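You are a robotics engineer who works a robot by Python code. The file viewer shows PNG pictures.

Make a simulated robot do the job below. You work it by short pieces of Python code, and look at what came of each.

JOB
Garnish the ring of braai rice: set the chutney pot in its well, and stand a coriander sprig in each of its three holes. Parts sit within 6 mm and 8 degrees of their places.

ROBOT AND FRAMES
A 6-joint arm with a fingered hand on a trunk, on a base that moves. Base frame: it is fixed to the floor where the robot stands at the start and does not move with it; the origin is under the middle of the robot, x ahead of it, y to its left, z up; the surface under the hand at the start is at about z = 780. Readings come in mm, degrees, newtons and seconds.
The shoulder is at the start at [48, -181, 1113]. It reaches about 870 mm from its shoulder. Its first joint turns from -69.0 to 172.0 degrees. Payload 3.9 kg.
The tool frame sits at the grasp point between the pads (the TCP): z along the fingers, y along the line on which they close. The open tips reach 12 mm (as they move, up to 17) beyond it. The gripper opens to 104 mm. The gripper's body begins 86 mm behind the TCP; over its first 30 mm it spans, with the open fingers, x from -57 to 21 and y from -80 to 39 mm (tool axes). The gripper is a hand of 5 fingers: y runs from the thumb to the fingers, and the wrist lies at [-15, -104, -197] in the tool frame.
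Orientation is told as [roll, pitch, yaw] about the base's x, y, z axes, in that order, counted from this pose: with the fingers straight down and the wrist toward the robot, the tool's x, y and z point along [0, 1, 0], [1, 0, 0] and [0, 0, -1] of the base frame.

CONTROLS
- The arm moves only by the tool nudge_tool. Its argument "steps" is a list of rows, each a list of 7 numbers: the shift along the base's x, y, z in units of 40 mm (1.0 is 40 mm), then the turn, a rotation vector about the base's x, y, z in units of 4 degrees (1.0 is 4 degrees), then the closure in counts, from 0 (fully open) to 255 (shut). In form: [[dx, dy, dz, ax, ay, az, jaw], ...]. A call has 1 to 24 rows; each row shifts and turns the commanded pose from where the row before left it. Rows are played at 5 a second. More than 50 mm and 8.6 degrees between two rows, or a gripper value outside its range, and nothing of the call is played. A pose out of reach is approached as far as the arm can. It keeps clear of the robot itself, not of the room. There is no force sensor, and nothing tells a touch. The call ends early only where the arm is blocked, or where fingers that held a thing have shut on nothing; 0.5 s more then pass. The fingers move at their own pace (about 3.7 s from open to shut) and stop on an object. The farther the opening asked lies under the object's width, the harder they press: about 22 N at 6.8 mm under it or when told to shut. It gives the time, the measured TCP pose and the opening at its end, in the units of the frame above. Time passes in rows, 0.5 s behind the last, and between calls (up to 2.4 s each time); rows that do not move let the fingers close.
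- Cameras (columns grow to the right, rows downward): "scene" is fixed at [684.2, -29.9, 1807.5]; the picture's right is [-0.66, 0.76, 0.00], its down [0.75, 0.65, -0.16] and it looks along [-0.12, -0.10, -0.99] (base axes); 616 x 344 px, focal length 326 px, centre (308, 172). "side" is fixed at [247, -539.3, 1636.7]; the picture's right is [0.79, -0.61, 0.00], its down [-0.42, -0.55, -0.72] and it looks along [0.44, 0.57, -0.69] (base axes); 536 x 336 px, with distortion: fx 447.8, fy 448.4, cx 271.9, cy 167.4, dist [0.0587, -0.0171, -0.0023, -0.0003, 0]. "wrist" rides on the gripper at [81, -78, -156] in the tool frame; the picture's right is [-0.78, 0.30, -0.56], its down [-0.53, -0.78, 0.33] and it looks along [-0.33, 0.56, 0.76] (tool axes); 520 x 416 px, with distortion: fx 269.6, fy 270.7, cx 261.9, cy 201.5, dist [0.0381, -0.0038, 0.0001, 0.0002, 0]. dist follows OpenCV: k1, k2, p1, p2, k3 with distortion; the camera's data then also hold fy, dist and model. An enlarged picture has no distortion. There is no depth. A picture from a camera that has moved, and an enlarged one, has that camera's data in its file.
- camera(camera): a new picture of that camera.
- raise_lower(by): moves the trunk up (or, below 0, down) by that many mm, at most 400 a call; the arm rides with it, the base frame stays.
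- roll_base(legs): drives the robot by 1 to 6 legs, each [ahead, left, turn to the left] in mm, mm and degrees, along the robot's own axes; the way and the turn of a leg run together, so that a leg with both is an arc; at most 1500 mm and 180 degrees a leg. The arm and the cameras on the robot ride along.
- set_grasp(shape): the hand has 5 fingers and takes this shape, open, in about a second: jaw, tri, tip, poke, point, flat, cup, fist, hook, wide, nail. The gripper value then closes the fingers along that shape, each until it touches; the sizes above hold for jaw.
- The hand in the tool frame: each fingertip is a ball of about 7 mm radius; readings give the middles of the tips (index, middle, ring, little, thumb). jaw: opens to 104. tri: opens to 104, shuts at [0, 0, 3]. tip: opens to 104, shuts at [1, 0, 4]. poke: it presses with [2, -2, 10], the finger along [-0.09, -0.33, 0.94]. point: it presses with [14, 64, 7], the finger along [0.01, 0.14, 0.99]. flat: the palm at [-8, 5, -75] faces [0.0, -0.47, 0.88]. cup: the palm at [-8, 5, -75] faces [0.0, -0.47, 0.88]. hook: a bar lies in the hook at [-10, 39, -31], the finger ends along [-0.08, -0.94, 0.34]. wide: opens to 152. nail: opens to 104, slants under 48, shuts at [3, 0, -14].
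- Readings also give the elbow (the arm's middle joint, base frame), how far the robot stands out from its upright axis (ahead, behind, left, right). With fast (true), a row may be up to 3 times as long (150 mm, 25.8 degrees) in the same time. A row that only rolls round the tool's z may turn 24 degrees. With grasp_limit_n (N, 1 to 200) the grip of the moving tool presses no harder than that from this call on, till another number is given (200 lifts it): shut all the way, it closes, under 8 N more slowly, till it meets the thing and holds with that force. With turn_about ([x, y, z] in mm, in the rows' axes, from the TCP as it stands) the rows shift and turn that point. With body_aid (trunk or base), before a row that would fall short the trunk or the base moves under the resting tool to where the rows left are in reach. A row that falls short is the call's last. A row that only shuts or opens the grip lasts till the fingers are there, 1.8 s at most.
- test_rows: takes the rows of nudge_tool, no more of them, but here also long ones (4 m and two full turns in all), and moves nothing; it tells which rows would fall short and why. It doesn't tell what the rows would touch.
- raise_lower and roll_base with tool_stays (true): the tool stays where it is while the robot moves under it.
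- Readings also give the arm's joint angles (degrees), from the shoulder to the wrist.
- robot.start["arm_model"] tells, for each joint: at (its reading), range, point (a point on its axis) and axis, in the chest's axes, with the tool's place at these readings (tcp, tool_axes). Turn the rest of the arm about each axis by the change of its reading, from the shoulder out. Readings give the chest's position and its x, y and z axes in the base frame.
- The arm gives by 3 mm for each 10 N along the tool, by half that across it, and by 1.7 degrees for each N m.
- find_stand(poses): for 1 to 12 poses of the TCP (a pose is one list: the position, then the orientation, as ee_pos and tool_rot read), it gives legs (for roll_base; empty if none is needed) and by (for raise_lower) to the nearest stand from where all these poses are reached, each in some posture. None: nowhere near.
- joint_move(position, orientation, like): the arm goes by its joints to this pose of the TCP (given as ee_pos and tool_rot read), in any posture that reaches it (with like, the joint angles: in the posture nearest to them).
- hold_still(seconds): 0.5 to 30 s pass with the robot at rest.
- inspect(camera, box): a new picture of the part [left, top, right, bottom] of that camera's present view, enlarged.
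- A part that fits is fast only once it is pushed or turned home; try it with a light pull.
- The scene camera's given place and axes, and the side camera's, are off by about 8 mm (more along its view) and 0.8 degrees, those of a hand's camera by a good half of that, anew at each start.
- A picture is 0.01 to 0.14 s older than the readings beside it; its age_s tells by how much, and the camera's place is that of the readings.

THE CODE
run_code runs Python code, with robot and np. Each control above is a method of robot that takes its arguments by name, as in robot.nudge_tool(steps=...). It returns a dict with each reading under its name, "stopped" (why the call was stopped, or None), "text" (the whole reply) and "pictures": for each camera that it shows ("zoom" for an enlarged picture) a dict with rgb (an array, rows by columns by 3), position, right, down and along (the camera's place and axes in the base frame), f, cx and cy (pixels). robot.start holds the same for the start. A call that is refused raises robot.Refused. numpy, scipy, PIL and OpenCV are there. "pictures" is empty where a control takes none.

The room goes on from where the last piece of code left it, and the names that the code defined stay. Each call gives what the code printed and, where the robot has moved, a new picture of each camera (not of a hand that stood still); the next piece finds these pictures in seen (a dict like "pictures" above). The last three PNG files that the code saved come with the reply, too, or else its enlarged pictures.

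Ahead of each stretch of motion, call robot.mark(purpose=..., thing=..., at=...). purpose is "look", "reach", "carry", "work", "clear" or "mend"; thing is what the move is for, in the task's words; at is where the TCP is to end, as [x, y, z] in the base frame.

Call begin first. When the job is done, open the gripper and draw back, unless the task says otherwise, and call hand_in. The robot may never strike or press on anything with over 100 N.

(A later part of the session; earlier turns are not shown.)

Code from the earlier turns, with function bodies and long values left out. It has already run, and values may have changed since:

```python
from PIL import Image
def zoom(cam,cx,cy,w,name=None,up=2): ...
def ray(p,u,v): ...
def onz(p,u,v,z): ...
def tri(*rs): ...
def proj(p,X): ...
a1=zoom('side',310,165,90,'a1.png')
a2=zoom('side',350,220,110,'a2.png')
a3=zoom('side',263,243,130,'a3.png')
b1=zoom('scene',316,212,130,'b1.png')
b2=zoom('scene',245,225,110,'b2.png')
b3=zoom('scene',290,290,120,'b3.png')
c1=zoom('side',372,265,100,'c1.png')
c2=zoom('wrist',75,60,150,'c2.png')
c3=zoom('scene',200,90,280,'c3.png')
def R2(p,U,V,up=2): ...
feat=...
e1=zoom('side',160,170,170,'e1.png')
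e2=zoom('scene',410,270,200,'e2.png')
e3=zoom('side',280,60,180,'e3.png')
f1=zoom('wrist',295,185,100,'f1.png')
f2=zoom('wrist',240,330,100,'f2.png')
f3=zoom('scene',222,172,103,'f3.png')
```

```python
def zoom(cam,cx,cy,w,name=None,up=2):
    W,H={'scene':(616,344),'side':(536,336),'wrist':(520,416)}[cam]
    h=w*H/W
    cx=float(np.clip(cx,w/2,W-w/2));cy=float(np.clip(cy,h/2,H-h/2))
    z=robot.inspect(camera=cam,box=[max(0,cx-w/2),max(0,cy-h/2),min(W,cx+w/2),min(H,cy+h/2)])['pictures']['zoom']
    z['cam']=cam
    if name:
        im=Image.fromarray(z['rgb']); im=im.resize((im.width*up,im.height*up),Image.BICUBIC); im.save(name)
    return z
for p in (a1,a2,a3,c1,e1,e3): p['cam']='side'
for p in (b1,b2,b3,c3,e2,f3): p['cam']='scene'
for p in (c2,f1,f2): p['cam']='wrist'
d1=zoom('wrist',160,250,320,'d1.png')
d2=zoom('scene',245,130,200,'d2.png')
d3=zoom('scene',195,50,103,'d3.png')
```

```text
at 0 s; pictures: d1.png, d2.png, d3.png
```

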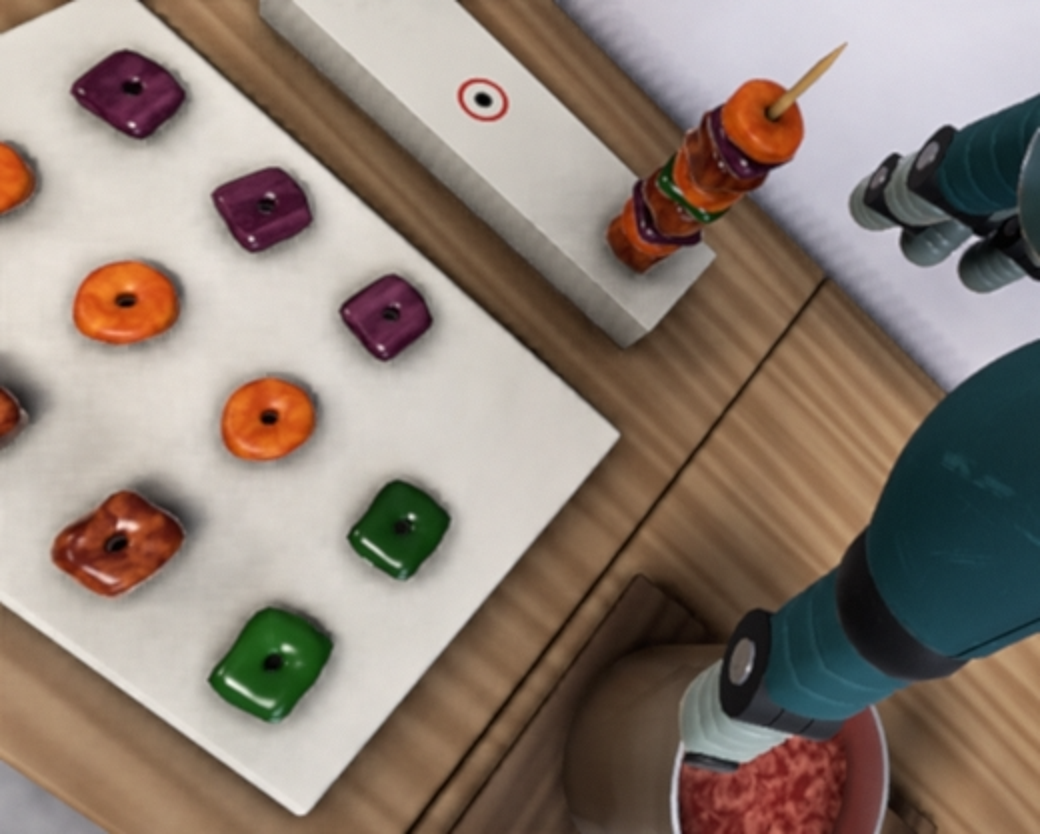

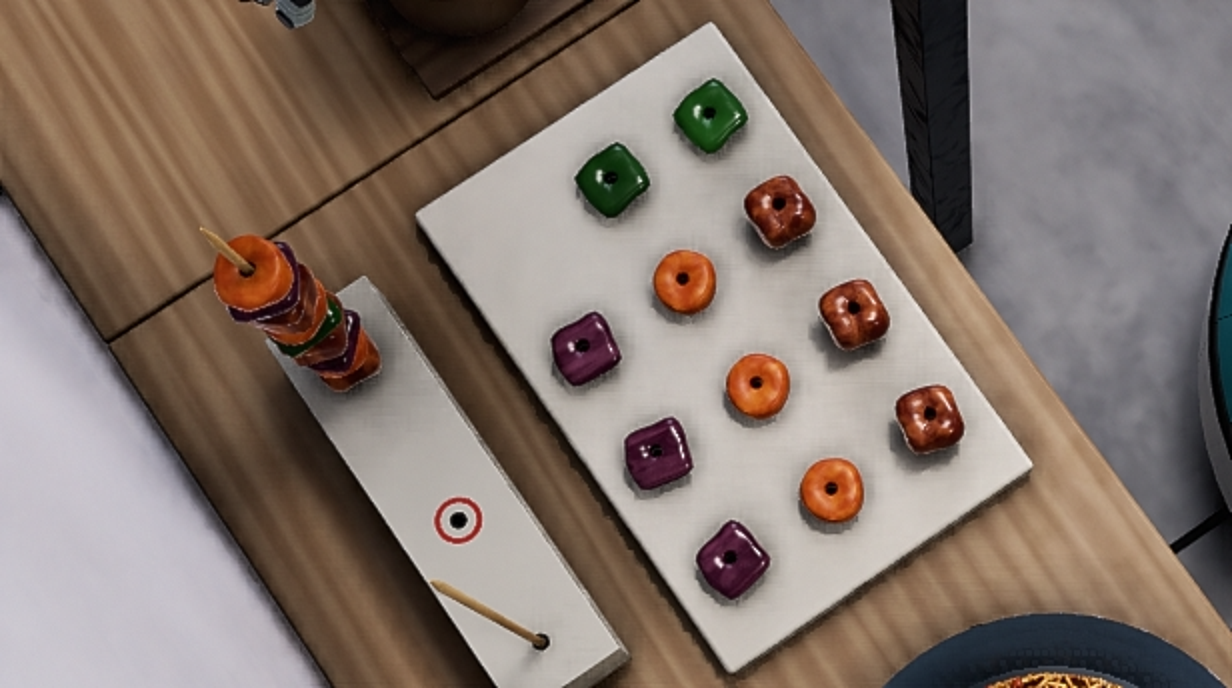

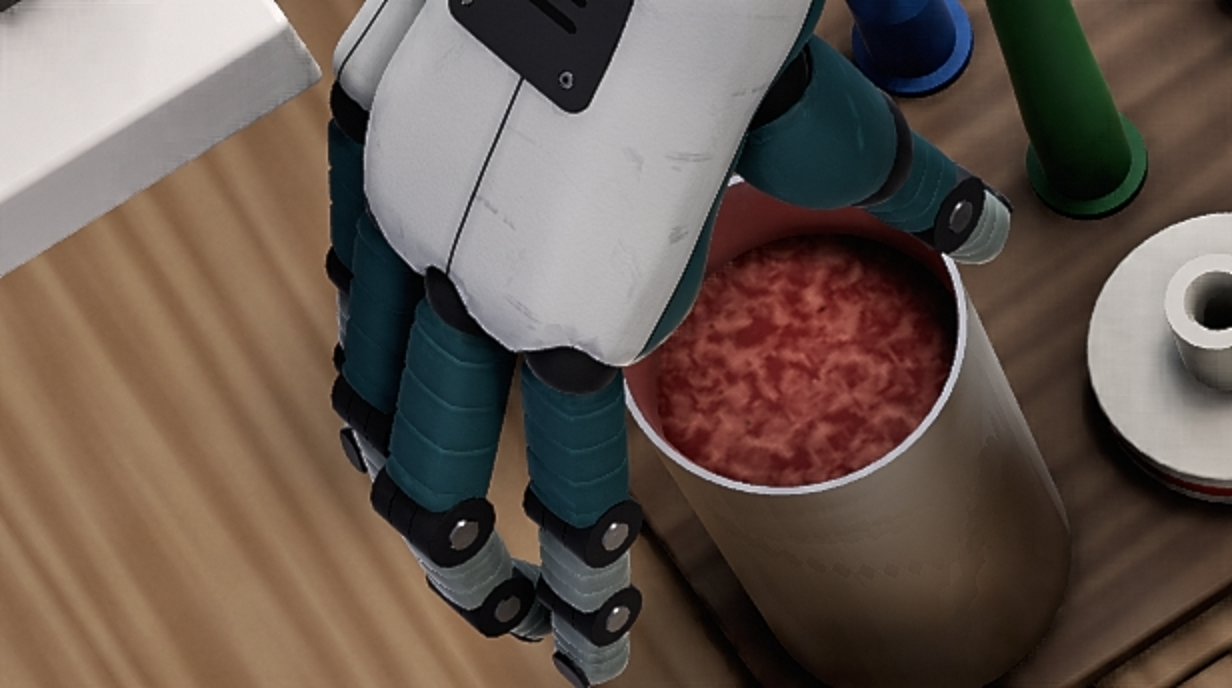

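```python
from scipy.spatial.transform import Rotation as Rot, Slerp
from scipy.optimize import least_squares
R0=np.array([[0,1,0],[1,0,0],[0,0,-1]],float).T
def toolR(rpy): return Rot.from_euler('xyz',rpy,degrees=True).as_matrix()@R0
def rpy_of(R): return Rot.from_matrix(R@R0.T).as_euler('xyz',degrees=True)
feat['skewtip']=[(a2,934,453),(f3,531,303)]
feat['skewhole']=[(c1,540,633),(c2,772,796),(f3,745,419)]
feat['standc']=[(c1,342,582),(c2,561,771),(f3,897,431)]
del feat['rackfoot']; del feat['potrim']
feat.update({
'lab1':[(e1,259,193),(e2,993,351)],'lab2':[(e1,290,306),(e2,887,213)],'lab3':[(e1,566,234),(e2,695,361)],'lab4':[(e1,525,127),(e2,801,504)],
'tabc1':[(e1,626,421),(e2,584,277)],'tabc2':[(e1,131,553),(e2,907,43)],
'card':[(e3,378,239),(e2,293,572)],'cardg':[(e3,418,148),(e2,270,646)],'shelfc':[(e3,380,318),(e2,255,450)],
'target':[(d1,483,100),(f3,585.5,184.5)],
'p1':[(d1,132,88),(d2,730,557)],'p2':[(d1,267,205),(d2,656,451)],'p3':[(d1,391,313),(d2,583,345)],
'o1':[(d1,125.5,300),(d2,756,383)],'o2':[(d1,269,417),(d2,682,278)],
'g1':[(d1,404,526),(d2,611,178)],'g2':[(d1,273,662),(d2,709,113)],'m1':[(d1,117,542),(d2,779,204)],
'sk2':[(d1,846,43),(d2,200,228)],'bc1':[(d1,621,435),(d2,415,214)],'bc2':[(d1,303,816),(d2,711,21)],
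'tabj':[(d1,826,279),(d2,108,342)],
'idxDIP':[(f1,283,326),(d3,617,618)],'idxPIP':[(f1,435,257),(d3,616,537)],'thIP':[(f2,420,355),(d3,960,215)],
})
st=robot.start
def tipW(r,i): return np.array(r['ee_pos'])+toolR(r['tool_rot'])@np.array(r['fingertips'][i])
known=[(f1,272,408,tipW(st,0)),(f1,426,526,tipW(st,1)),(f1,608,610,tipW(st,2))]
for p,U,V,X in known: print(proj(p,X)*2,U,V)
print(proj(d3,[tipW(st,i) for i in range(5)])*2)
levels=[['holeA','holeB','holeC'],['rackc1','rackc2','rackc3','onion1','onion2'],['lab1','lab2','lab3','lab4'],['tabc1','tabc2','tabj'],['p1','p2','p3'],['bc1','bc2'],['target','skewhole','standc']]
cams=['scene','side','wrist']
OFF={c:np.zeros(6) for c in cams}
def corr(p,off=None):
    o=(OFF if off is None else off)[p['cam']]
    M=np.stack([p['right'],p['down'],p['along']],1).astype(float)
    M2=M@Rot.from_rotvec(np.radians(o[3:])).as_matrix()
    q=dict(p);q['position']=np.array(p['position'])+M@o[:3];q['right'],q['down'],q['along']=M2.T
    return q
def pj(q,X):
    d=np.asarray(X)-q['position'];z=d@q['along']
    return np.stack([q['cx']+q['f']*(d@q['right'])/z,q['cy']+q['f']*(d@q['down'])/z],-1)
def CR(p,U,V,up=2): return ray(corr(p),U/up,V/up)
def CZ(p,U,V,z,up=2): return onz(corr(p),U/up,V/up,z)
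def BA(verbose=True,tabz=None):
    global OFF,PTS
    names=list(feat)
    X0=np.array([tri(*[CR(*a) for a in feat[n]])[0] for n in names])
    def res(x,det=False):
        off={c:x[6*i:6*i+6] for i,c in enumerate(cams)}
        P=dict(zip(names,x[18:].reshape(-1,3)));r=[];cache={};D={}
        def C(p):
            if id(p) not in cache: cache[id(p)]=corr(p,off)
            return cache[id(p)]
        for n in names:
            D[n]=[]
            for p,U,V in feat[n]:
                e=pj(C(p),P[n])*2-[U,V]; r+=list(e/1.5);D[n].append(e)
        for p,U,V,X in known:
            q=C(p);e=pj(q,X)*2-[U,V]; s=1.0*2*q['f']/np.linalg.norm(X-q['position']);r+=list(e/s);D.setdefault('known',[]).append(e/s)
        for L in levels:
            zs=np.array([P[n][2] for n in L]);r+=list((zs-zs.mean())/0.3)
        if tabz: r.append((P['tabc1'][2]-tabz[0])/tabz[1])
        for c in cams:
            s=0.55 if c=='wrist' else 1
            r+=list(off[c]/(s*np.array([5,5,8,.5,.5,.5])))
        return (P,off,D) if det else np.array(r)
    s=least_squares(res,np.r_[np.concatenate([OFF[c] for c in cams]),X0.ravel()],x_scale='jac')
    PTS,OFF,D=res(s.x,True)
    cov=np.linalg.inv(s.jac.T@s.jac);sd=np.sqrt(np.diag(cov))
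    print('cost',s.cost)
    with np.printoptions(precision=2):
        for i,c in enumerate(cams): print(c,OFF[c],sd[6*i:6*i+6])
    if verbose:
        for i,n in enumerate(names): print(n,PTS[n],sd[18+3*i:21+3*i],np.array(D[n]).ravel())
        print(D['known'])
BA()
```

```text
[[300.7 432.2]] 272 408
[[452.7 547.3]] 426 526
[[641.1 648.5]] 608 610
[[ 642.1  593.1]
 [ 580.7  549.2]
 [ 514.3  484.9]
 [ 434.2  391.3]
 [1014.5  174.8]]
cost 15.838028701411789
scene [ 4.56 -3.72  3.45  0.46  0.23  0.13] [2.75 3.8  5.46 0.2  0.13 0.2 ]
side [  3.98   4.63 -12.86   0.22   0.4   -0.94] [2.67 2.78 4.23 0.15 0.19 0.17]
wrist [ 2.89  0.48 -1.07 -0.39 -0.2   0.35] [0.83 0.91 3.28 0.19 0.15 0.19]
holeA [585.7 -76.9 828.9] [3.2 2.8 5.1] [ 0.2 -0.1  0.2 -0.1]
holeB [681.  -49.4 828.9] [3.8 3.1 5.1] [-0.  -0.2  0.  -0.3]
holeC [609.6  19.  829. ] [3.5 3.7 5.1] [-0.   0.4 -0.1  0.4]
rackc1 [ 762.7 -151.   806.8] [4.3 2.4 5.2] [-1.7 -0.  -0.1  0.5 -1.  -0.2]
rackc2 [ 811.2 -162.8  806.8] [4.7 2.4 5.2] [ 0.3  0.3  0.4  0.5 -0.2 -0.1]
rackc3 [837.3 150.4 806.7] [5.3 5.  5.2] [-0.6 -0.5 -0.4 -0.8]
onion1 [ 793.  -132.6  806.9] [4.6 2.6 5.2] [ 0.2  0.6 -1.2  0.1  0.9  0.3]
onion2 [824.1  -6.4 806.8] [5.  3.6 5.2] [-0.  -0.2  0.  -0.3]
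on1tipA [ 797.  -144.5  907.9] [4.5 2.4 4.4] [-0.1  0.  -0.1  0. ]
on1tipB [ 791.8 -127.2  898.6] [4.4 2.5 4.4] [-0.1  0.  -0.1  0. ]
on2tipA [822.1 -14.3 907.7] [4.8 3.5 4.4] [ 0.9 -0.1  0.7 -0. ]
on2tipB [826.3   2.9 897.7] [4.8 3.6 4.5] [ 0.2 -0.   0.1 -0. ]
seed [ 790.4 -216.2  836.1] [4.5 2.  5. ] [ 0.3  0.  -0.7 -0.3  0.9  0.1]
skewtip [ 720.  -292.  1013.1] [3.7 1.5 3.5] [ 0.1 -0.   0.1 -0. ]
skewhole [ 716.5 -294.6  817.7] [3.9 1.6 5.1] [ 0.9 -0.1 -0.4  0.6  0.7  0.3]
standc [ 693.3 -263.3  817.6] [3.7 1.7 5.1] [ 0.1  0.4  0.1 -0.7  0.2 -0.4]
lab1 [469.5 404.3 851.5] [3.8 7.1 5.1] [-0.1  0.  -0.1  0.1]
lab2 [451.3 330.7 851.5] [3.6 6.4 5.1] [ 0.5  0.2  0.5 -0.2]
lab3 [562.2 303.6 851.5] [3.8 6.2 5.1] [0.5 0.4 0.6 0. ]
lab4 [580.7 377.7 851.5] [4.1 6.9 5.1] [-0.4 -0.5 -0.4 -0.1]
tabc1 [557.2 263.6 774.9] [3.8 5.9 5.8] [-0.1  0.3 -0.   0.2]
tabc2 [358.8 316.8 774.9] [3.6 6.4 5.8] [ 0.1 -0.1  0.1 -0.2]
card [ 726.9  133.1 1188.3] [4.  4.5 2.8] [-0.3 -0.  -0.3  0.1]
cardg [ 743.8  133.  1217. ] [4.1 4.5 2.7] [-0.7 -0.1 -0.5  0.1]
shelfc [ 708.2  105.7 1176.9] [3.8 4.3 2.9] [ 0.6  0.1  0.5 -0.1]
target [ 698.6 -367.7  817.6] [3.7 1.5 5.1] [ 0.1 -0.1  0.  -0. ]
p1 [ 622.5 -256.3  799.9] [3.3 1.7 5.4] [ 0.2 -0.1  0.3 -0.1]
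p2 [ 606.3 -322.6  799.9] [3.2 1.5 5.4] [-0.4 -0.4 -0.6 -0.5]
p3 [ 589.8 -388.7  800. ] [3.  1.6 5.4] [-0.2  0.7 -0.4  0.7]
o1 [ 545.8 -307.3  800.1] [2.8 1.5 5.6] [ 0.3 -0.1  0.5 -0.1]
o2 [ 529.2 -373.6  801.6] [2.7 1.5 5.8] [ 0.3 -0.1  0.5 -0.1]
g1 [ 513.3 -440.2  798.9] [2.6 1.9 6.1] [-0.8  0.2 -1.1  0.1]
g2 [ 452.6 -424.8  799.6] [2.3 1.8 6.3] [ 0.1 -0.   0.1 -0. ]
m1 [ 469.1 -358.7  813.5] [2.4 1.5 5.7] [-0.2  0.1 -0.3  0.1]
sk2 [ 674.6 -464.3 1014.9] [3.3 1.7 3.5] [0.5 0.1 0.4 0.3]
bc1 [ 593.9 -509.1  788.7] [3.1 2.4 6.2] [-0.7  0.  -0.7 -0.2]
bc2 [ 410.8 -463.5  788.7] [2.3 2.1 6.2] [-0.2  0.1 -0.4  0.1]
tabj [ 750.5 -589.2  774.9] [4.3 3.  5.8] [ 0.2 -0.1  0.1 -0. ]
idxDIP [ 579.5 -466.  1076.1] [2.6 1.7 3.1] [0.  0.  0.1 0.1]
idxPIP [ 570.8 -463.8 1100. ] [2.5 1.6 2.9] [-0.6 -0.1 -1.2 -1. ]
thIP [ 472.7 -470.1 1082.3] [2.  1.9 3.5] [0.4 0.1 1.3 0.8]
[array([ 0. , -0.1]), array([-0. , -0.4]), array([0.5, 0.9])]
at 0 s; pictures: none, as the robot has not moved
```

```python
def fitcirc(obs,z0):
    # obs: list of (pic,[(U,V)...]) on one horizontal circle
    P=np.array([CZ(p,U,V,z0) for p,L in obs for U,V in L])
    def res(x):
        z=x[3] if len(obs)>1 else z0
        return [np.linalg.norm(CZ(p,U,V,z)[:2]-x[:2])-x[2] for p,L in obs for U,V in L]
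    s=least_squares(res,[*P[:,:2].mean(0),25,z0]);return s.x,np.abs(s.fun).max()
potobs=[(b2,[(365,141),(579,141),(473,32),(471,248)]),(c1,[(525,84),(410,175),(567,309),(688,222)]),(c2,[(615,271),(524,340),(822,425),(725,492)])]
def report():
    zt=PTS['tabc1'][2];zr=PTS['rackc1'][2];zh=PTS['holeA'][2]
    print('table',zt,'rack',zr,'ring',zh)
    print('pot rim',fitcirc(potobs,840))
    print('pot foot',fitcirc([(c1,[(369,350),(400,425),(450,459),(520,475),(578,465)])],zt+1))
    H=np.array([PTS[k] for k in('holeA','holeB','holeC')]);print('holes',H,'centre',H.mean(0),np.linalg.norm(H-H.mean(0),axis=1))
    print('well bottom',fitcirc([(b1,[(527,341),(714,341),(620,248),(620,434)])],zt+8))
    print('ring outer',fitcirc([(b1,[(351,341),(888,341),(620,73),(620,616)])],zt+30))
    print('plate',fitcirc([(b1,[(252,341),(985,341),(355,90),(860,70),(900,578)]),(a3,[(114,330),(945,330),(200,550),(840,560)])],zt+20))
    print('hole dia',np.linalg.norm(CZ(b1,586,155,zh)-CZ(b1,625,155,zh)))
    for n,a in dict(s1=(a2,346,235),s2=(a1,494,457),s3=(a1,368,277)).items(): print(n,CZ(*a,zr))
    print('crowns',tri(CR(a2,381,93),CR(b2,838,640)),tri(CR(a1,516,288),CR(b3,633,353)),tri(CR(a1,368,113),CR(b3,787,552)))
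    W=np.array([CZ(b2,160,0,zt),CZ(b2,606,688,zt),CZ(b3,606,688,zt),CZ(a1,405,0,zt),CZ(c1,1005,664,zt)]);print('wall',W)
report()
u=PTS['rackc3']-PTS['rackc1'];print(np.degrees(np.arctan2(u[0],u[1])),np.linalg.norm(u))
uW=u/np.linalg.norm(u);uW[2]=0;nW=np.array([uW[1],-uW[0],0])
print([ (k,round(PTS[k]@nW,1),round(PTS[k]@uW,1)) for k in ('tabj','rackc1','rackc2','onion1','onion2','skewtip','shelfc','holeA','holeB','holeC','tabc1','sk2')])
# profile of a sprig in the vertical plane facing the side camera
def onplane(p,U,V,P0,n=None):
    o,d=CR(p,U,V)
    if n is None: n=P0-o;n[2]=0
    return o+d*((P0-o)@n)/(d@n)
s2=CZ(a1,494,457,PTS['rackc1'][2])
for a in [(506,362),(516,290),(520,202),(404,315),(630,295),(486,440),(507,440),(478,457),(510,457)]: print(a,onplane(a1,*a,s2))
```

```text
table 774.9121636437682 rack 806.7631542047959 ring 828.9398044789696
pot rim (array([ 778.8, -232.4,   28.1,  840.6]), np.float64(0.3081110197405508))
pot foot (array([ 781.2, -231. ,   27.9,  775.9]), np.float64(0.37924852340788107))
holes [[585.7 -76.9 828.9]
 [681.  -49.4 828.9]
 [609.6  19.  829. ]] centre [625.4 -35.8 829. ] [57.2 57.2 57. ]
well bottom (array([624.6, -35.6,  30.5, 782.9]), np.float64(0.18236187065691567))
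ring outer (array([626. , -35.7,  86.5, 804.9]), np.float64(0.19089824061066452))
plate (array([624.9, -36.7, 118.6, 794.5]), np.float64(0.47713712305117895))
hole dia 12.357131631349155
s1 [808.7 -69.1 806.8]
s2 [839.9  57.1 806.8]
s3 [855.2 120.1 806.8]
crowns (array([808.3, -73. , 863.7]), [0.3, 0.3]) (array([838.9,  54.4, 861.3]), [0.0, 0.0]) (array([850.4, 119. , 860.6]), [0.1, 0.1])
wall [[ 814.5 -339.6  774.9]
 [ 871.4 -116.4  774.9]
 [ 928.4  117.2  774.9]
 [ 953.1  221.1  774.9]
 [ 812.1 -343.2  774.9]]
13.899597234528393 310.4496371952391
[('tabj', np.float64(870.1), np.float64(-391.6)), ('rackc1', np.float64(776.6), np.float64(36.7)), ('rackc2', np.float64(826.6), np.float64(36.9)), ('onion1', np.float64(801.6), np.float64(61.8)), ('onion2', np.float64(801.5), np.float64(191.8)), ('skewtip', np.float64(769.1), np.float64(-110.5)), ('shelfc', np.float64(662.1), np.float64(272.7)), ('holeA', np.float64(587.0), np.float64(66.0)), ('holeB', np.float64(672.9), np.float64(115.7)), ('holeC', np.float64(587.2), np.float64(164.9)), ('tabc1', np.float64(477.6), np.float64(389.8)), ('sk2', np.float64(766.4), np.float64(-288.7))]
(506, 362) [840.4  56.7 836.5]
(516, 290) [840.8  56.2 858.3]
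(520, 202) [840.1  56.9 884.1]
(404, 315) [823.7  73.  847.6]
(630, 295) [858.5  38.9 860.1]
(486, 440) [838.4  58.6 811.8]
(507, 440) [841.7  55.3 812.5]
(478, 457) [837.4  59.6 806.3]
(510, 457) [842.5  54.6 807.3]
at 0 s; pictures: none, as the robot has not moved
```

```python
g1=zoom('wrist',440,130,200,'g1.png')
g2=zoom('scene',110,50,180,'g2.png')
g3=zoom('scene',316,205,103,'g3.png')
im=Image.open('g3.png');a=np.array(im).astype(float);Image.fromarray((255*(a/255)**0.45).astype(np.uint8)).save('g3.png')
def nu(P): P=np.asarray(P);return np.array([P@nW,P@uW,P[2]])
for a in [(e3,824,423),(e3,913,205),(e3,910,248),(e3,840,266)]:
    print(a[1:],nu(onplane(*a,nW*872,nW)))
```

```text
(824, 423) [ 872.   319.2 1059.4]
(913, 205) [ 872.   277.  1175.7]
(910, 248) [ 872.   275.2 1159.5]
(840, 266) [ 872.   321.2 1128.5]
at 0 s; pictures: g1.png, g2.png, g3.png
```

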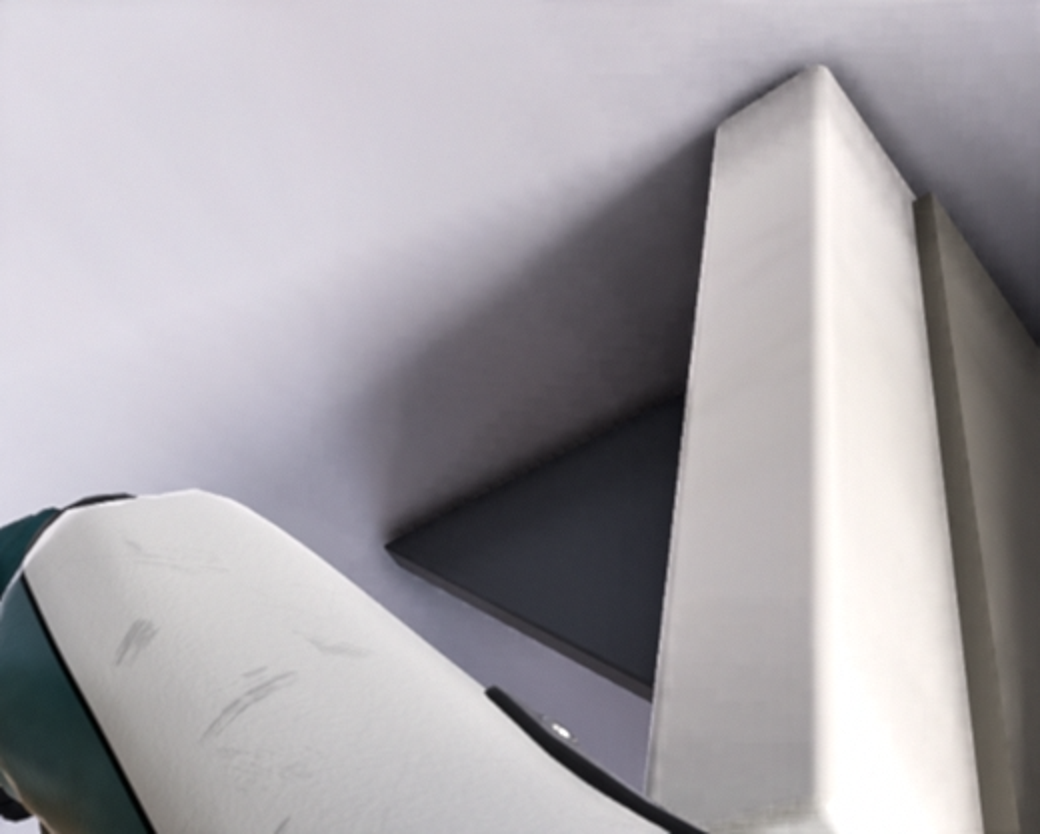

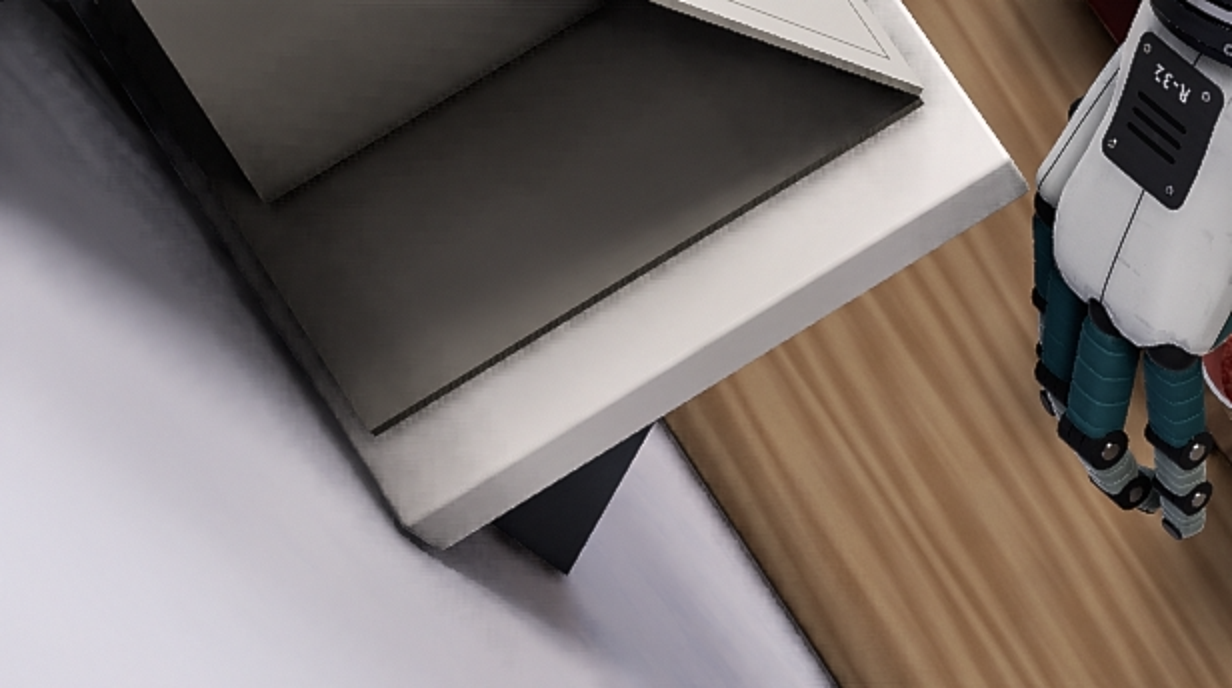

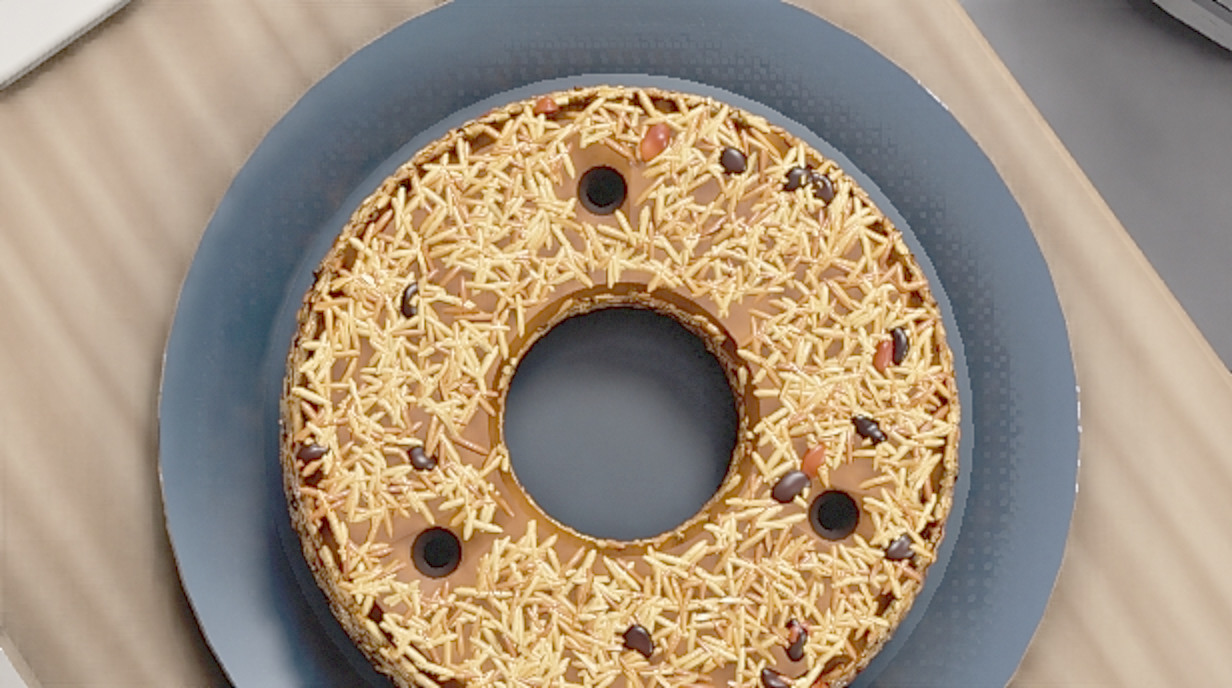

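```python
feat['brk']=[(g1,385,547),(g2,567,574)]
BA(False)
print('right shelf',nu(PTS['brk']),nu(tri(CR(g1,718,128),CR(g2,443,549))[0]),nu(tri(CR(g1,820,65),CR(g2,408,526))[0]))
zs=tri(CR(g1,820,65),CR(g2,408,526))[0][2];print(nu(CZ(g2,1008,158,zs)),CZ(g2,1008,158,zs))
AM=st['arm_model']
def FK(q,r):
    Rm=np.eye(3);t=np.zeros(3);pts=[]
    for i in range(7):
        p=np.array(AM['point'][i]);a=np.array(AM['axis'][i]);pts.append(Rm@p+t)
        if np.linalg.norm(a)<.5: continue
        Ri=Rot.from_rotvec(a/np.linalg.norm(a)*np.radians(q[i]-AM['at'][i])).as_matrix()
        t=Rm@(p-Ri@p)+t;Rm=Rm@Ri
    C=np.array(r['chest axes']).T;c=np.array(r['chest position'])
    return C@(Rm@AM['tcp']+t)+c,C@Rm@np.array(AM['tool_axes']).T,np.array(pts)@C.T+c
def IK(P,R,q0,r):
    idx=[0,1,3,4,5,6];rg=np.array(AM['range'])[idx]
    def full(x): q=np.zeros(7);q[idx]=x;return q
    def res(x):
        p,Rr,_=FK(full(x),r);return np.r_[p-P,300*Rot.from_matrix(Rr@R.T).as_rotvec()]
    s=least_squares(res,np.clip(np.array(q0)[idx],rg[:,0]+.1,rg[:,1]-.1),bounds=(rg[:,0],rg[:,1]))
    return full(s.x),np.linalg.norm(s.fun)
def ori(yaw,tilt=0,roll=0):
    # yaw about base z, then tilt about tool y, then about tool x
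    return toolR([0,0,yaw])@Rot.from_euler('YX',[tilt,roll],degrees=True).as_matrix()
def jawc(w): return float(np.clip(255*(1-w/104),0,255))
from scipy.interpolate import PchipInterpolator
def plan(P0,Rs,j0,wps,v=35,w=6.5,ease=True,nmin=2):
    Ps=np.array([P0]+[a[0] for a in wps],float);Rl=Rot.from_matrix(np.array([Rs]+[a[1] for a in wps]));J=[j0]+[a[2] for a in wps]
    d=[max(np.linalg.norm(Ps[i+1]-Ps[i])/(wps[i][3] if len(wps[i])>3 else v),np.degrees((Rl[i+1]*Rl[i].inv()).magnitude())/w,1e-2) for i in range(len(wps))]
    T=np.r_[0,np.cumsum(d)];f=PchipInterpolator(T,Ps);sl=Slerp(T,Rl)
    n=max(nmin,int(np.ceil(T[-1]+(1.2 if ease else 0))))
    wt=np.ones(n)
    if ease and n>2: wt[0]=.5;wt[-1]=.4
    t=np.clip(np.r_[0,np.cumsum(wt)]/wt.sum()*T[-1],0,T[-1])
    P=f(t);Rr=sl(t);j=np.interp(t,T,J)
    rows=[[*map(float,(P[i+1]-P[i])/40),*map(float,np.degrees((Rr[i+1]*Rr[i].inv()).as_rotvec())/4),float(round(j[i+1]))] for i in range(n)]
    return rows,P,Rr.as_matrix()
last=st;JAW=0
def cur(): return np.array(last['ee_pos'],float),toolR(last['tool_rot'])
def show(r): print({k:r[k] for k in ('stopped','clock','ee_pos','tool_rot','opening','fingertips','joint angles','elbow','chest position','robot x, y, heading') if k in r})
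def sim(P,Rr,step=1):
    q=np.array(last['joint angles'])
    for i,(p,R) in enumerate(zip(P,Rr)):
        q,e=IK(p,R,q,last);pts=FK(q,last)[2]
        if i%step==0 or i==len(P)-1: print(nu(p),q,round(e,1),'elb',nu(pts[3]),'wr',nu(pts[5]))
print(FK(st['joint angles'],st))
pot=np.array([779.5,-232,840.6])
Rp=ori(-69)
rows,P,Rr=plan(*cur(),0,[((640,-290,1075),ori(-35),30),((745,-205,1035),ori(-62),55),((773,-226,930),Rp,60)])
print(len(rows));sim(P,Rr)
print(robot.test_rows(steps=rows+[[.16,-.15,-2.4,0,0,0,60]])['text'])
```

```text
cost 15.897313574715936
scene [ 4.67 -3.87  3.41  0.46  0.22  0.13] [2.73 3.78 5.46 0.2  0.13 0.2 ]
side [  3.85   4.64 -12.94   0.22   0.4   -0.95] [2.64 2.78 4.22 0.15 0.19 0.17]
wrist [ 2.97  0.45 -0.94 -0.39 -0.22  0.36] [0.79 0.9  3.25 0.19 0.14 0.19]
right shelf [ 870.7 -425.5 1063.1] [ 869.9 -378.8 1162.9] [ 869.5 -378.5 1179.5]
[ 661.3 -378.2 1179.5] [ 551.1 -525.9 1179.5]
(array([ 525.6, -477.3, 1068.8]), array([[-0.,  1.,  0.],
       [ 1.,  0., -0.],
       [-0.,  0., -1.]]), array([[  48.9, -112.5, 1112.8],
       [  48.9, -182.2, 1112.8],
       [  59.6, -258.5, 1175.3],
       [ 114.2, -436.5, 1316.5],
       [ 214.7, -450.2, 1310.8],
       [ 420.9, -491.9, 1265.9],
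       [ 454. , -491.9, 1222.1]]))
15
[ 625.7 -339.1 1065.1] [ -1.9 129.4   0.   96.8 123.1 -38.9   8.3] 0.0 elb [ 217.  -397.5 1314.2] wr [ 527.9 -378.7 1262.3]
[ 628.2 -320.7 1067.2] [ -2.9 132.4   0.   99.3 120.6 -36.5  16. ] 0.0 elb [ 220.3 -385.  1325.9] wr [ 528.7 -355.6 1264.4]
[ 634.8 -284.7 1070.5] [ -5.7 139.5   0.  102.7 117.3 -32.2  30.4] 0.0 elb [ 230.1 -352.  1349.9] wr [ 532.4 -310.1 1267.7]
[ 643.1 -250.1 1072.7] [ -8.8 147.    0.  104.6 114.9 -29.   43.9] 1.7 elb [ 241.2 -313.7 1369.4] wr [ 537.2 -266.7 1269. ]
[ 653.2 -216.9 1074.1] [ -8.8 147.    0.  110.3  97.3 -27.6  66.6] 24.4 elb [ 241.1 -313.7 1369.4] wr [ 527.4 -238.6 1257.1]
[ 664.7 -185.1 1074.7] [ -9.8 147.    0.  113.4  83.6 -27.4  85. ] 49.0 elb [ 245.5 -312.6 1367.5] wr [ 521.3 -217.8 1244.4]
[ 677.6 -154.9 1075. ] [-11.2 147.    0.  115.   73.5 -27.6  99.4] 75.7 elb [ 251.4 -311.2 1364.6] wr [ 518.  -203.6 1232.4]
[ 691.7 -126.2 1075. ] [-12.7 147.    0.  115.5  66.  -27.7 111.2] 103.9 elb [ 257.9 -309.6 1361.3] wr [ 517.  -194.2 1221.7]
[ 709.9  -95.1 1071.8] [-14.8 147.    0.  115.3  59.4 -27.6 122.8] 137.0 elb [ 266.8 -307.3 1356.4] wr [ 518.8 -187.2 1208.6]
[ 731.6  -62.6 1063.6] [-17.7 147.    0.  114.3  53.2 -26.9 134. ] 172.4 elb [ 278.4 -304.5 1349.3] wr [ 523.8 -182.6 1193. ]
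[ 753.   -35.7 1051.8] [-20.6 147.    0.  112.8  48.8 -26.1 143.4] 204.9 elb [ 289.9 -301.6 1341.5] wr [ 530.2 -180.7 1177.3]
[ 770.1  -20.9 1037.7] [-23.1 147.    0.  111.5  47.2 -26.  150.3] 228.9 elb [ 299.5 -299.3 1334.3] wr [ 536.3 -181.3 1163.1]
[ 782.3  -18.2 1017.8] [-25.9 147.    0.  109.8  45.7 -25.5 154.2] 237.1 elb [ 309.8 -296.7 1325.7] wr [ 543.8 -183.2 1148. ]
[793.2 -19.5 986.1] [-29.8 147.    0.  107.5  43.4 -24.7 158.4] 240.1 elb [ 323.5 -293.3 1312.8] wr [ 552.7 -185.6 1125.8]
[802.  -27.7 946.9] [-34.4 147.    0.  104.7  41.6 -24.  162.3] 238.5 elb [ 338.4 -289.6 1296.6] wr [ 562.  -189.7 1099. ]
[804.7 -33.7 930. ] [-36.3 147.    0.  103.5  41.2 -23.8 163.6] 236.2 elb [ 344.4 -288.2 1289.4] wr [ 565.7 -192.  1087.5]
would fall short: row 4, 5, 6, 7, 8, 9, 10, 11, 12, 13, 14, 15, 16 (row 4: joint 2 at its end (1 is at the shoulder); short by 37.0 mm and 5.0 degrees; the last pose is in reach with the trunk moved by -100.0 mm; with body_aid the robot looks for a place from which the rows are in reach)
fingertips at the last pose, as now bent (base frame): [[805.0, -284.0, 833.0], [789.0, -291.0, 832.0], [773.0, -297.0, 836.0], [759.0, -301.0, 855.0], [757.0, -177.0, 834.0]]
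at 0 s; pictures: scene, wrist, side
```

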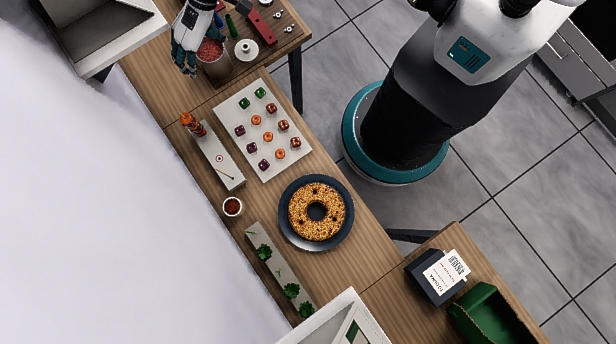

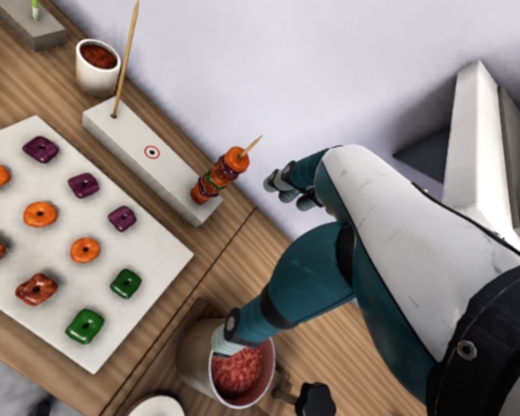

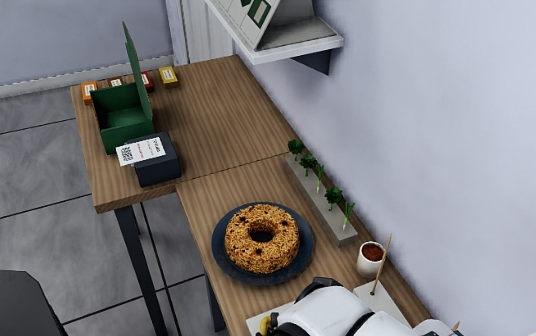

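```python
AP=np.array(AM['point']);AA=np.array(AM['axis']);AA=np.array([a/np.linalg.norm(a) if np.linalg.norm(a)>.5 else a for a in AA]);AT=np.array(AM['at']);TA=np.array(AM['tool_axes']).T;TC=np.array(AM['tcp'])
AK=[np.array([[0,-a[2],a[1]],[a[2],0,-a[0]],[-a[1],a[0],0]]) for a in AA];AK2=[k@k for k in AK]
def FK(q,r):
    Rm=np.eye(3);t=np.zeros(3);pts=[]
    for i in range(7):
        p=AP[i];pts.append(Rm@p+t)
        if i==2: continue
        th=np.radians(q[i]-AT[i]);Ri=np.eye(3)+np.sin(th)*AK[i]+(1-np.cos(th))*AK2[i]
        t=Rm@(p-Ri@p)+t;Rm=Rm@Ri
    C=np.array(r['chest axes']).T;c=np.array(r['chest position'])
    return C@(Rm@TC+t)+c,C@Rm@TA,np.array(pts)@C.T+c
rng=np.random.default_rng(0);RG=np.array(AM['range'])
def allIK(P,R,r,n=25):
    out=[]
    for k in range(n):
        q,e=IK(P,R,rng.uniform(RG[:,0],RG[:,1]),r)
        if e<.5 and not any(np.abs(q-o).max()<2 for o in out): out.append(q)
    return out
well=np.array([625.4,-35.8,829])
SP=[np.array([808.3,-73,863.7]),np.array([838.9,54.4,861.3]),np.array([850.4,119,860.6])]
HO=[PTS[k] for k in('holeA','holeB','holeC')]
for nm,P,R in [('pot',pot,Rp),('pot t30',pot,ori(-69,30)),('well',well,ori(0)),('well',well,ori(-40)),('s1',SP[0],ori(0)),('s3',SP[2],ori(0)),('s3',SP[2],ori(76,-45)),('s3',SP[2],ori(-45,45)),('start',*cur())]:
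    print(nm,R[:,2])
    for q in allIK(P,R,st): print('   ',q,FK(q,st)[2][3])
print(robot.find_stand(poses=[[*pot,*rpy_of(Rp)],[*well,0,0,-40],[*SP[0],0,0,0],[*SP[2],0,0,0],[*HO[2],0,0,0]])['text'])
```

```text
pot [ 0.  0. -1.]
pot t30 [ 0.5  0.2 -0.9]
    [ 63.6  -6.2   0.   44.4 -34.4 -64.7  88.2] [ 336.6 -146.7  950.4]
    [  62.3    5.3    0.    57.4  159.3   71.7 -104.6] [ 333.3 -212.8  943.7]
well [ 0.  0. -1.]
well [ 0.  0. -1.]
    [  46.4  -22.8    0.    87.4  134.4   95.7 -147.5] [260.8 -53.8 891.3]
s1 [ 0.  0. -1.]
s3 [ 0.  0. -1.]
s3 [ 0.7 -0.2 -0.7]
s3 [ 0.5  0.5 -0.7]
start [ 0.  0. -1.]
    [  62.4   49.7    0.    96.    51.3 -111.     4.9] [ 239.8 -434.6 1011.6]
    [ -1.9 129.4   0.   96.8 123.1 -38.9   8.3] [ 115.2 -438.  1314.2]
    [  65.2   58.8    0.    75.5 -124.7  102.   167.4] [ 209.  -465.1 1044.1]
    [ -5.  120.4   0.   76.5 -48.2  47.8 164.2] [ 116.3 -467.7 1268.9]
legs: [[75.0, 75.0, 0.0], [0.0, 0.0, 30.0]]
by: -100.0
at 0 s; pictures: scene, wrist, side
```

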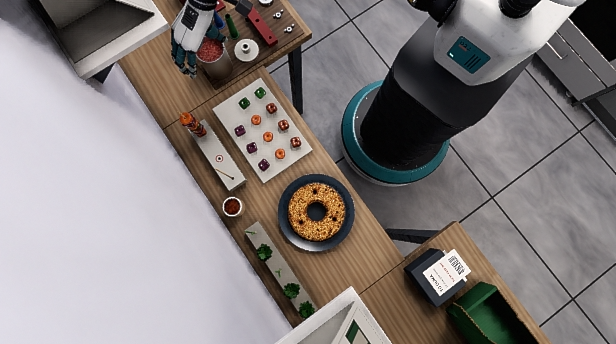

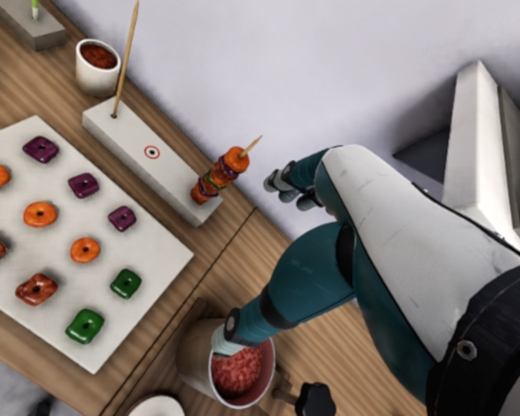

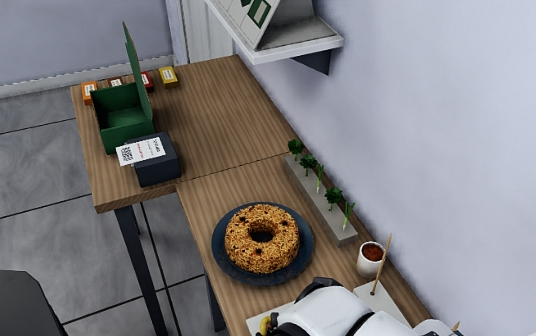

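```python
def stand(x,y,h,dz=0):
    Rz=Rot.from_euler('z',h,degrees=True).as_matrix()
    c=Rz@(np.array(st['chest position'])-[0.9,4.1,0])+[x,y,dz]
    return {'chest position':c,'chest axes':(Rz@np.array(st['chest axes']).T).T}
up=np.array([0,0,1.])
poses=[(pot-6*up,Rp),(pot+90*up,Rp),(well+15*up,ori(-10)),(SP[0],ori(31)),(SP[2],ori(31)),(SP[2]+60*up,ori(31)),(HO[0]+55*up,ori(15)),(HO[1]+55*up,ori(15)),(HO[2]+55*up,ori(15)),(HO[2]+100*up,ori(15))]
def evalst(r,poses,verbose=False):
    m=1e9
    for P,R in poses:
        q,e=IK(P,R,[-10,130,0,75,110,-50,60],r)
        mm=min(147-q[1],(q[3]-15)/2,q[0]+66,115-abs(q[5]),abs(q[5])-10,164-abs(q[4]),172-abs(q[6]),q[1]-95)-e
        m=min(m,mm)
        if verbose: pts=FK(q,r)[2];print(nu(P),q,round(e,1),'elb',nu(pts[3]),'wr',nu(pts[5]))
        elif m<-3: break
    return m
import time;t0=time.time();res=[]
for n_ in (100,140,180):
    for u_ in (0,50,100,150,200,250):
        for h in (15,25,35,45,55):
            xy=n_*nW+u_*uW
            res.append((round(evalst(stand(xy[0],xy[1],h),poses),1),n_,u_,h))
res.sort(reverse=True);print(res[:15],time.time()-t0)
_,n_,u_,h=res[0];xy=n_*nW+u_*uW;evalst(stand(xy[0],xy[1],h),poses,True)
h1=zoom('scene',420,120,330,'h1.png')
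```

```text
[(np.float64(-5.4), 140, 150, 15), (np.float64(-6.4), 180, 100, 15), (np.float64(-7.5), 140, 50, 35), (np.float64(-7.5), 100, 50, 25), (np.float64(-8.3), 180, 0, 25), (np.float64(-9.1), 100, 150, 15), (np.float64(-12.3), 140, 100, 15), (np.float64(-12.6), 140, 0, 35), (np.float64(-12.6), 140, 0, 25), (np.float64(-12.8), 140, 50, 25), (np.float64(-14.2), 140, 100, 25), (np.float64(-14.6), 100, 50, 35), (np.float64(-18.1), 100, 100, 35), (np.float64(-18.3), 140, 200, 15), (np.float64(-19.0), 180, 150, 25)] 2.430926561355591
[812.4 -38.  834.6] [-39.3 139.4   0.  107.2  75.4 -53.2 141.7] 0.0 elb [ 556.2  -78.9 1260.3] wr [ 740.4   39.2 1031.8]
[812.4 -38.  930.6] [-25.1 139.8   0.  109.3  85.4 -60.3 129.6] 0.0 elb [ 518.7  -97.7 1307.7] wr [ 740.4   39.2 1127.8]
[615.7 115.5 844. ] [-33.6 133.5   0.  144.   24.6 -57.1 138. ] 18.9 elb [ 540.6 -116.1 1262.3] wr [ 531.3   99.  1034.9]
[802.2 123.3 863.7] [-35.  147.    0.  106.4 123.2   3.1  11.5] 3.9 elb [ 544.7  -45.3 1294.4] wr [ 741.7   35.7 1061.4]
[796.9 319.8 860.6] [-35.5 147.    0.  106.6 -22.5 -11.  158.9] 121.6 elb [ 546.2  -44.5 1292.5] wr [ 664.6  125.5 1064. ]
[796.9 319.8 920.6] [-29.  147.    0.  104.6  14.3   5.  123.2] 109.8 elb [ 527.1  -55.  1315.6] wr [ 709.5  123.1 1135.4]
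[587.   66.  883.9] [  17.    29.3    0.   144.    27.3 -115.    24.5] 58.4 elb [414.5 -96.4 832.1] wr [ 554.6   44.5 1074.6]
[672.9 115.6 883.9] [-18.1 113.3   0.  138.6  36.6 -43.6  87.4] 0.0 elb [ 493.3 -214.9 1216.8] wr [ 588.6   52.1 1081.1]
[587.1 164.9 884. ] [-26.2 138.6   0.  144.   19.9 -39.9 124.8] 27.7 elb [ 522.4 -101.8 1300.5] wr [ 529.9  114.7 1074.9]
[587.1 164.9 929. ] [-16.  144.2   0.  144.   34.2 -31.9 118.2] 38.5 elb [ 485.9  -93.1 1345.2] wr [ 541.6  123.4 1124.7]
at 0 s; pictures: h1.png
```

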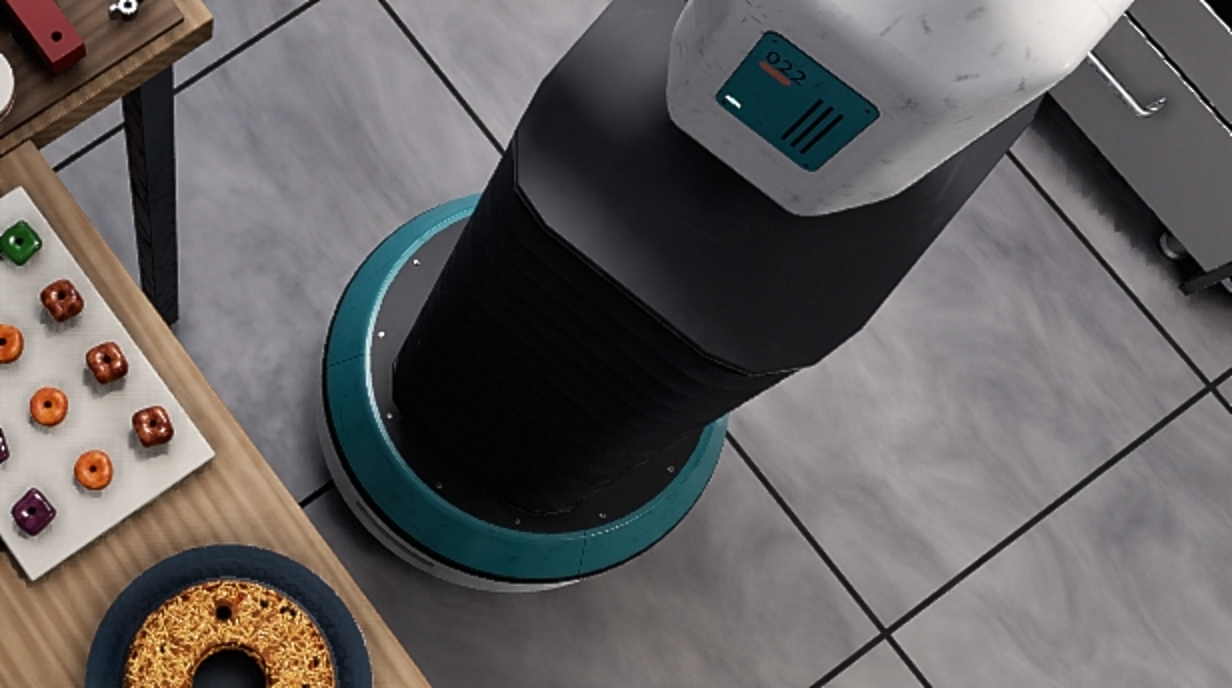

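```python
def evalst(r,poses,verbose=False):
    m=1e9
    for P,R in poses:
        q,e=IK(P,R,[-10,130,0,85,100,-50,70],r)
        mm=min(147-q[1],(q[3]-15)/2,144-q[3],q[0]+66,115-abs(q[5]),-q[5]-12,164-abs(q[4]),172-abs(q[6]),q[1]-95)-e
        m=min(m,mm)
        if verbose: pts=FK(q,r)[2];print(nu(P),q,round(e,1),'elb',nu(pts[3]),'wr',nu(pts[5]))
        elif m<-3: return -99
    return float(m)
res=[]
for n_ in (-80,-40,0,40,80):
    for u_ in (0,75,150,225,300,375,450):
        for h in (-14,0,10,20,30,40,50):
            xy=n_*nW+u_*uW
            res.append((round(evalst(stand(xy[0],xy[1],h),poses),1),n_,u_,h))
res.sort(reverse=True);print(res[:20])
for _,n_,u_,h in res[:2]:
    xy=n_*nW+u_*uW;print(xy,h);evalst(stand(xy[0],xy[1],h),poses,True)
print('cart',CZ(h1,1185,292,0),CZ(h1,1040,100,0))
```

```text
[(-99, 80, 450, 50), (-99, 80, 450, 40), (-99, 80, 450, 30), (-99, 80, 450, 20), (-99, 80, 450, 10), (-99, 80, 450, 0), (-99, 80, 450, -14), (-99, 80, 375, 50), (-99, 80, 375, 40), (-99, 80, 375, 30), (-99, 80, 375, 20), (-99, 80, 375, 10), (-99, 80, 375, 0), (-99, 80, 375, -14), (-99, 80, 300, 50), (-99, 80, 300, 40), (-99, 80, 300, 30), (-99, 80, 300, 20), (-99, 80, 300, 10), (-99, 80, 300, 0)]
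[185.8 417.6   0. ] 50
[812.4 -38.  834.6] [-34.   78.9   0.    2.  114.9 -50.   30.7] 27.7 elb [ 551.   249.7 1045.6] wr [ 766.7   18.9 1033.9]
[812.4 -38.  930.6] [-66.   84.3   0.    2.  144.1 -56.   31.3] 42.9 elb [ 553.7  245.  1075. ] wr [ 781.3   30.7 1106.6]
[615.7 115.5 844. ] [-46.4  75.    0.    2.  164.  -75.6 -47.2] 207.3 elb [ 532.3  223.3 1038.8] wr [724.6 -17.9 989.5]
[802.2 123.3 863.7] [-35.1  85.4   0.    2.  164.  -79.4 -77.4] 62.1 elb [ 566.3  269.3 1073.1] wr [ 797.9   62.8 1037.5]
[796.9 319.8 860.6] [-31.8  94.4   0.   20.5 164.  -72.9 -63.2] 113.2 elb [ 582.   301.1 1112.9] wr [ 865.6  189.1 1045.3]
[796.9 319.8 920.6] [-31.   99.2   0.   10.4 164.  -84.2 -61.2] 115.8 elb [ 586.7  318.1 1134.6] wr [ 867.2  181.2 1121.6]
[587.   66.  883.9] [-48.9  74.2   0.    2.  164.  -85.9 -71.1] 211.9 elb [ 528.2  217.6 1038.7] wr [716.4 -27.5 993.2]
[672.9 115.6 883.9] [-42.7  81.5   0.    2.  164.  -82.4 -65.1] 168.1 elb [ 553.9  249.9 1058.7] wr [ 771.    28.3 1021.6]
[587.1 164.9 884. ] [-41.5  78.8   0.    2.  164.  -91.4 -67.3] 233.6 elb [ 546.7  241.4 1048.3] wr [ 754.8   13.5 1000.1]
[587.1 164.9 929. ] [  91.7  111.6    0.     2.    44.7 -107.   -72.8] 202.3 elb [ 493.   170.1 1156.4] wr [ 663.5  -90.8 1111.7]
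[185.8 417.6   0. ] 40
[812.4 -38.  834.6] [-66.   93.2   0.   21.9 139.4 -43.3  41.8] 42.2 elb [ 540.9  205.1 1088.9] wr [ 781.7   10.1 1034.3]
[812.4 -38.  930.6] [ 94.7  83.8   0.    2.  -13.2 -62.9  29.2] 39.7 elb [ 546.8  215.7 1140.4] wr [ 780.    12.3 1136.8]
[615.7 115.5 844. ] [-36.7  81.5   0.    2.  164.  -81.1 -52.6] 203.4 elb [ 515.3  175.3 1057. ] wr [ 693.2  -77.  1009.1]
[802.2 123.3 863.7] [-29.2  91.8   0.   10.5 164.  -79.6 -77.5] 40.9 elb [ 543.7  208.4 1102.8] wr [ 779.3    8.2 1057.7]
[796.9 319.8 860.6] [-14.6  97.5   0.   55.6 135.6 -54.  -40. ] 96.1 elb [ 550.   221.4 1140.8] wr [ 850.4  234.  1047.2]
[796.9 319.8 920.6] [  9.   93.8   0.   59.  111.9 -69.5 -27. ] 100.4 elb [ 543.   208.3 1134.9] wr [ 857.1  245.3 1129.9]
[587.   66.  883.9] [-38.6  82.    0.    2.  164.  -91.2 -73.7] 182.6 elb [ 515.9  175.4 1059.7] wr [ 695.   -77.1 1017.2]
[672.9 115.6 883.9] [-32.5  88.    0.    2.  164.  -88.9 -68.7] 142.5 elb [ 535.   196.5 1084.7] wr [ 736.3  -40.7 1055.6]
[587.1 164.9 884. ] [-31.9  85.3   0.    2.  164.  -96.8 -70.3] 219.4 elb [ 528.4  188.9 1072.6] wr [ 721.3  -53.3 1031.6]
[587.1 164.9 929. ] [ 170.    90.     0.    24.5  -35.1 -115.   -80.3] 210.6 elb [ 509.4  161.1 1122.1] wr [ 647.9 -113.2 1115.2]
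cart [-853.7  690.6    0. ] [-973.7  336.1   -0. ]
at 0 s; pictures: none, as the robot has not moved
```

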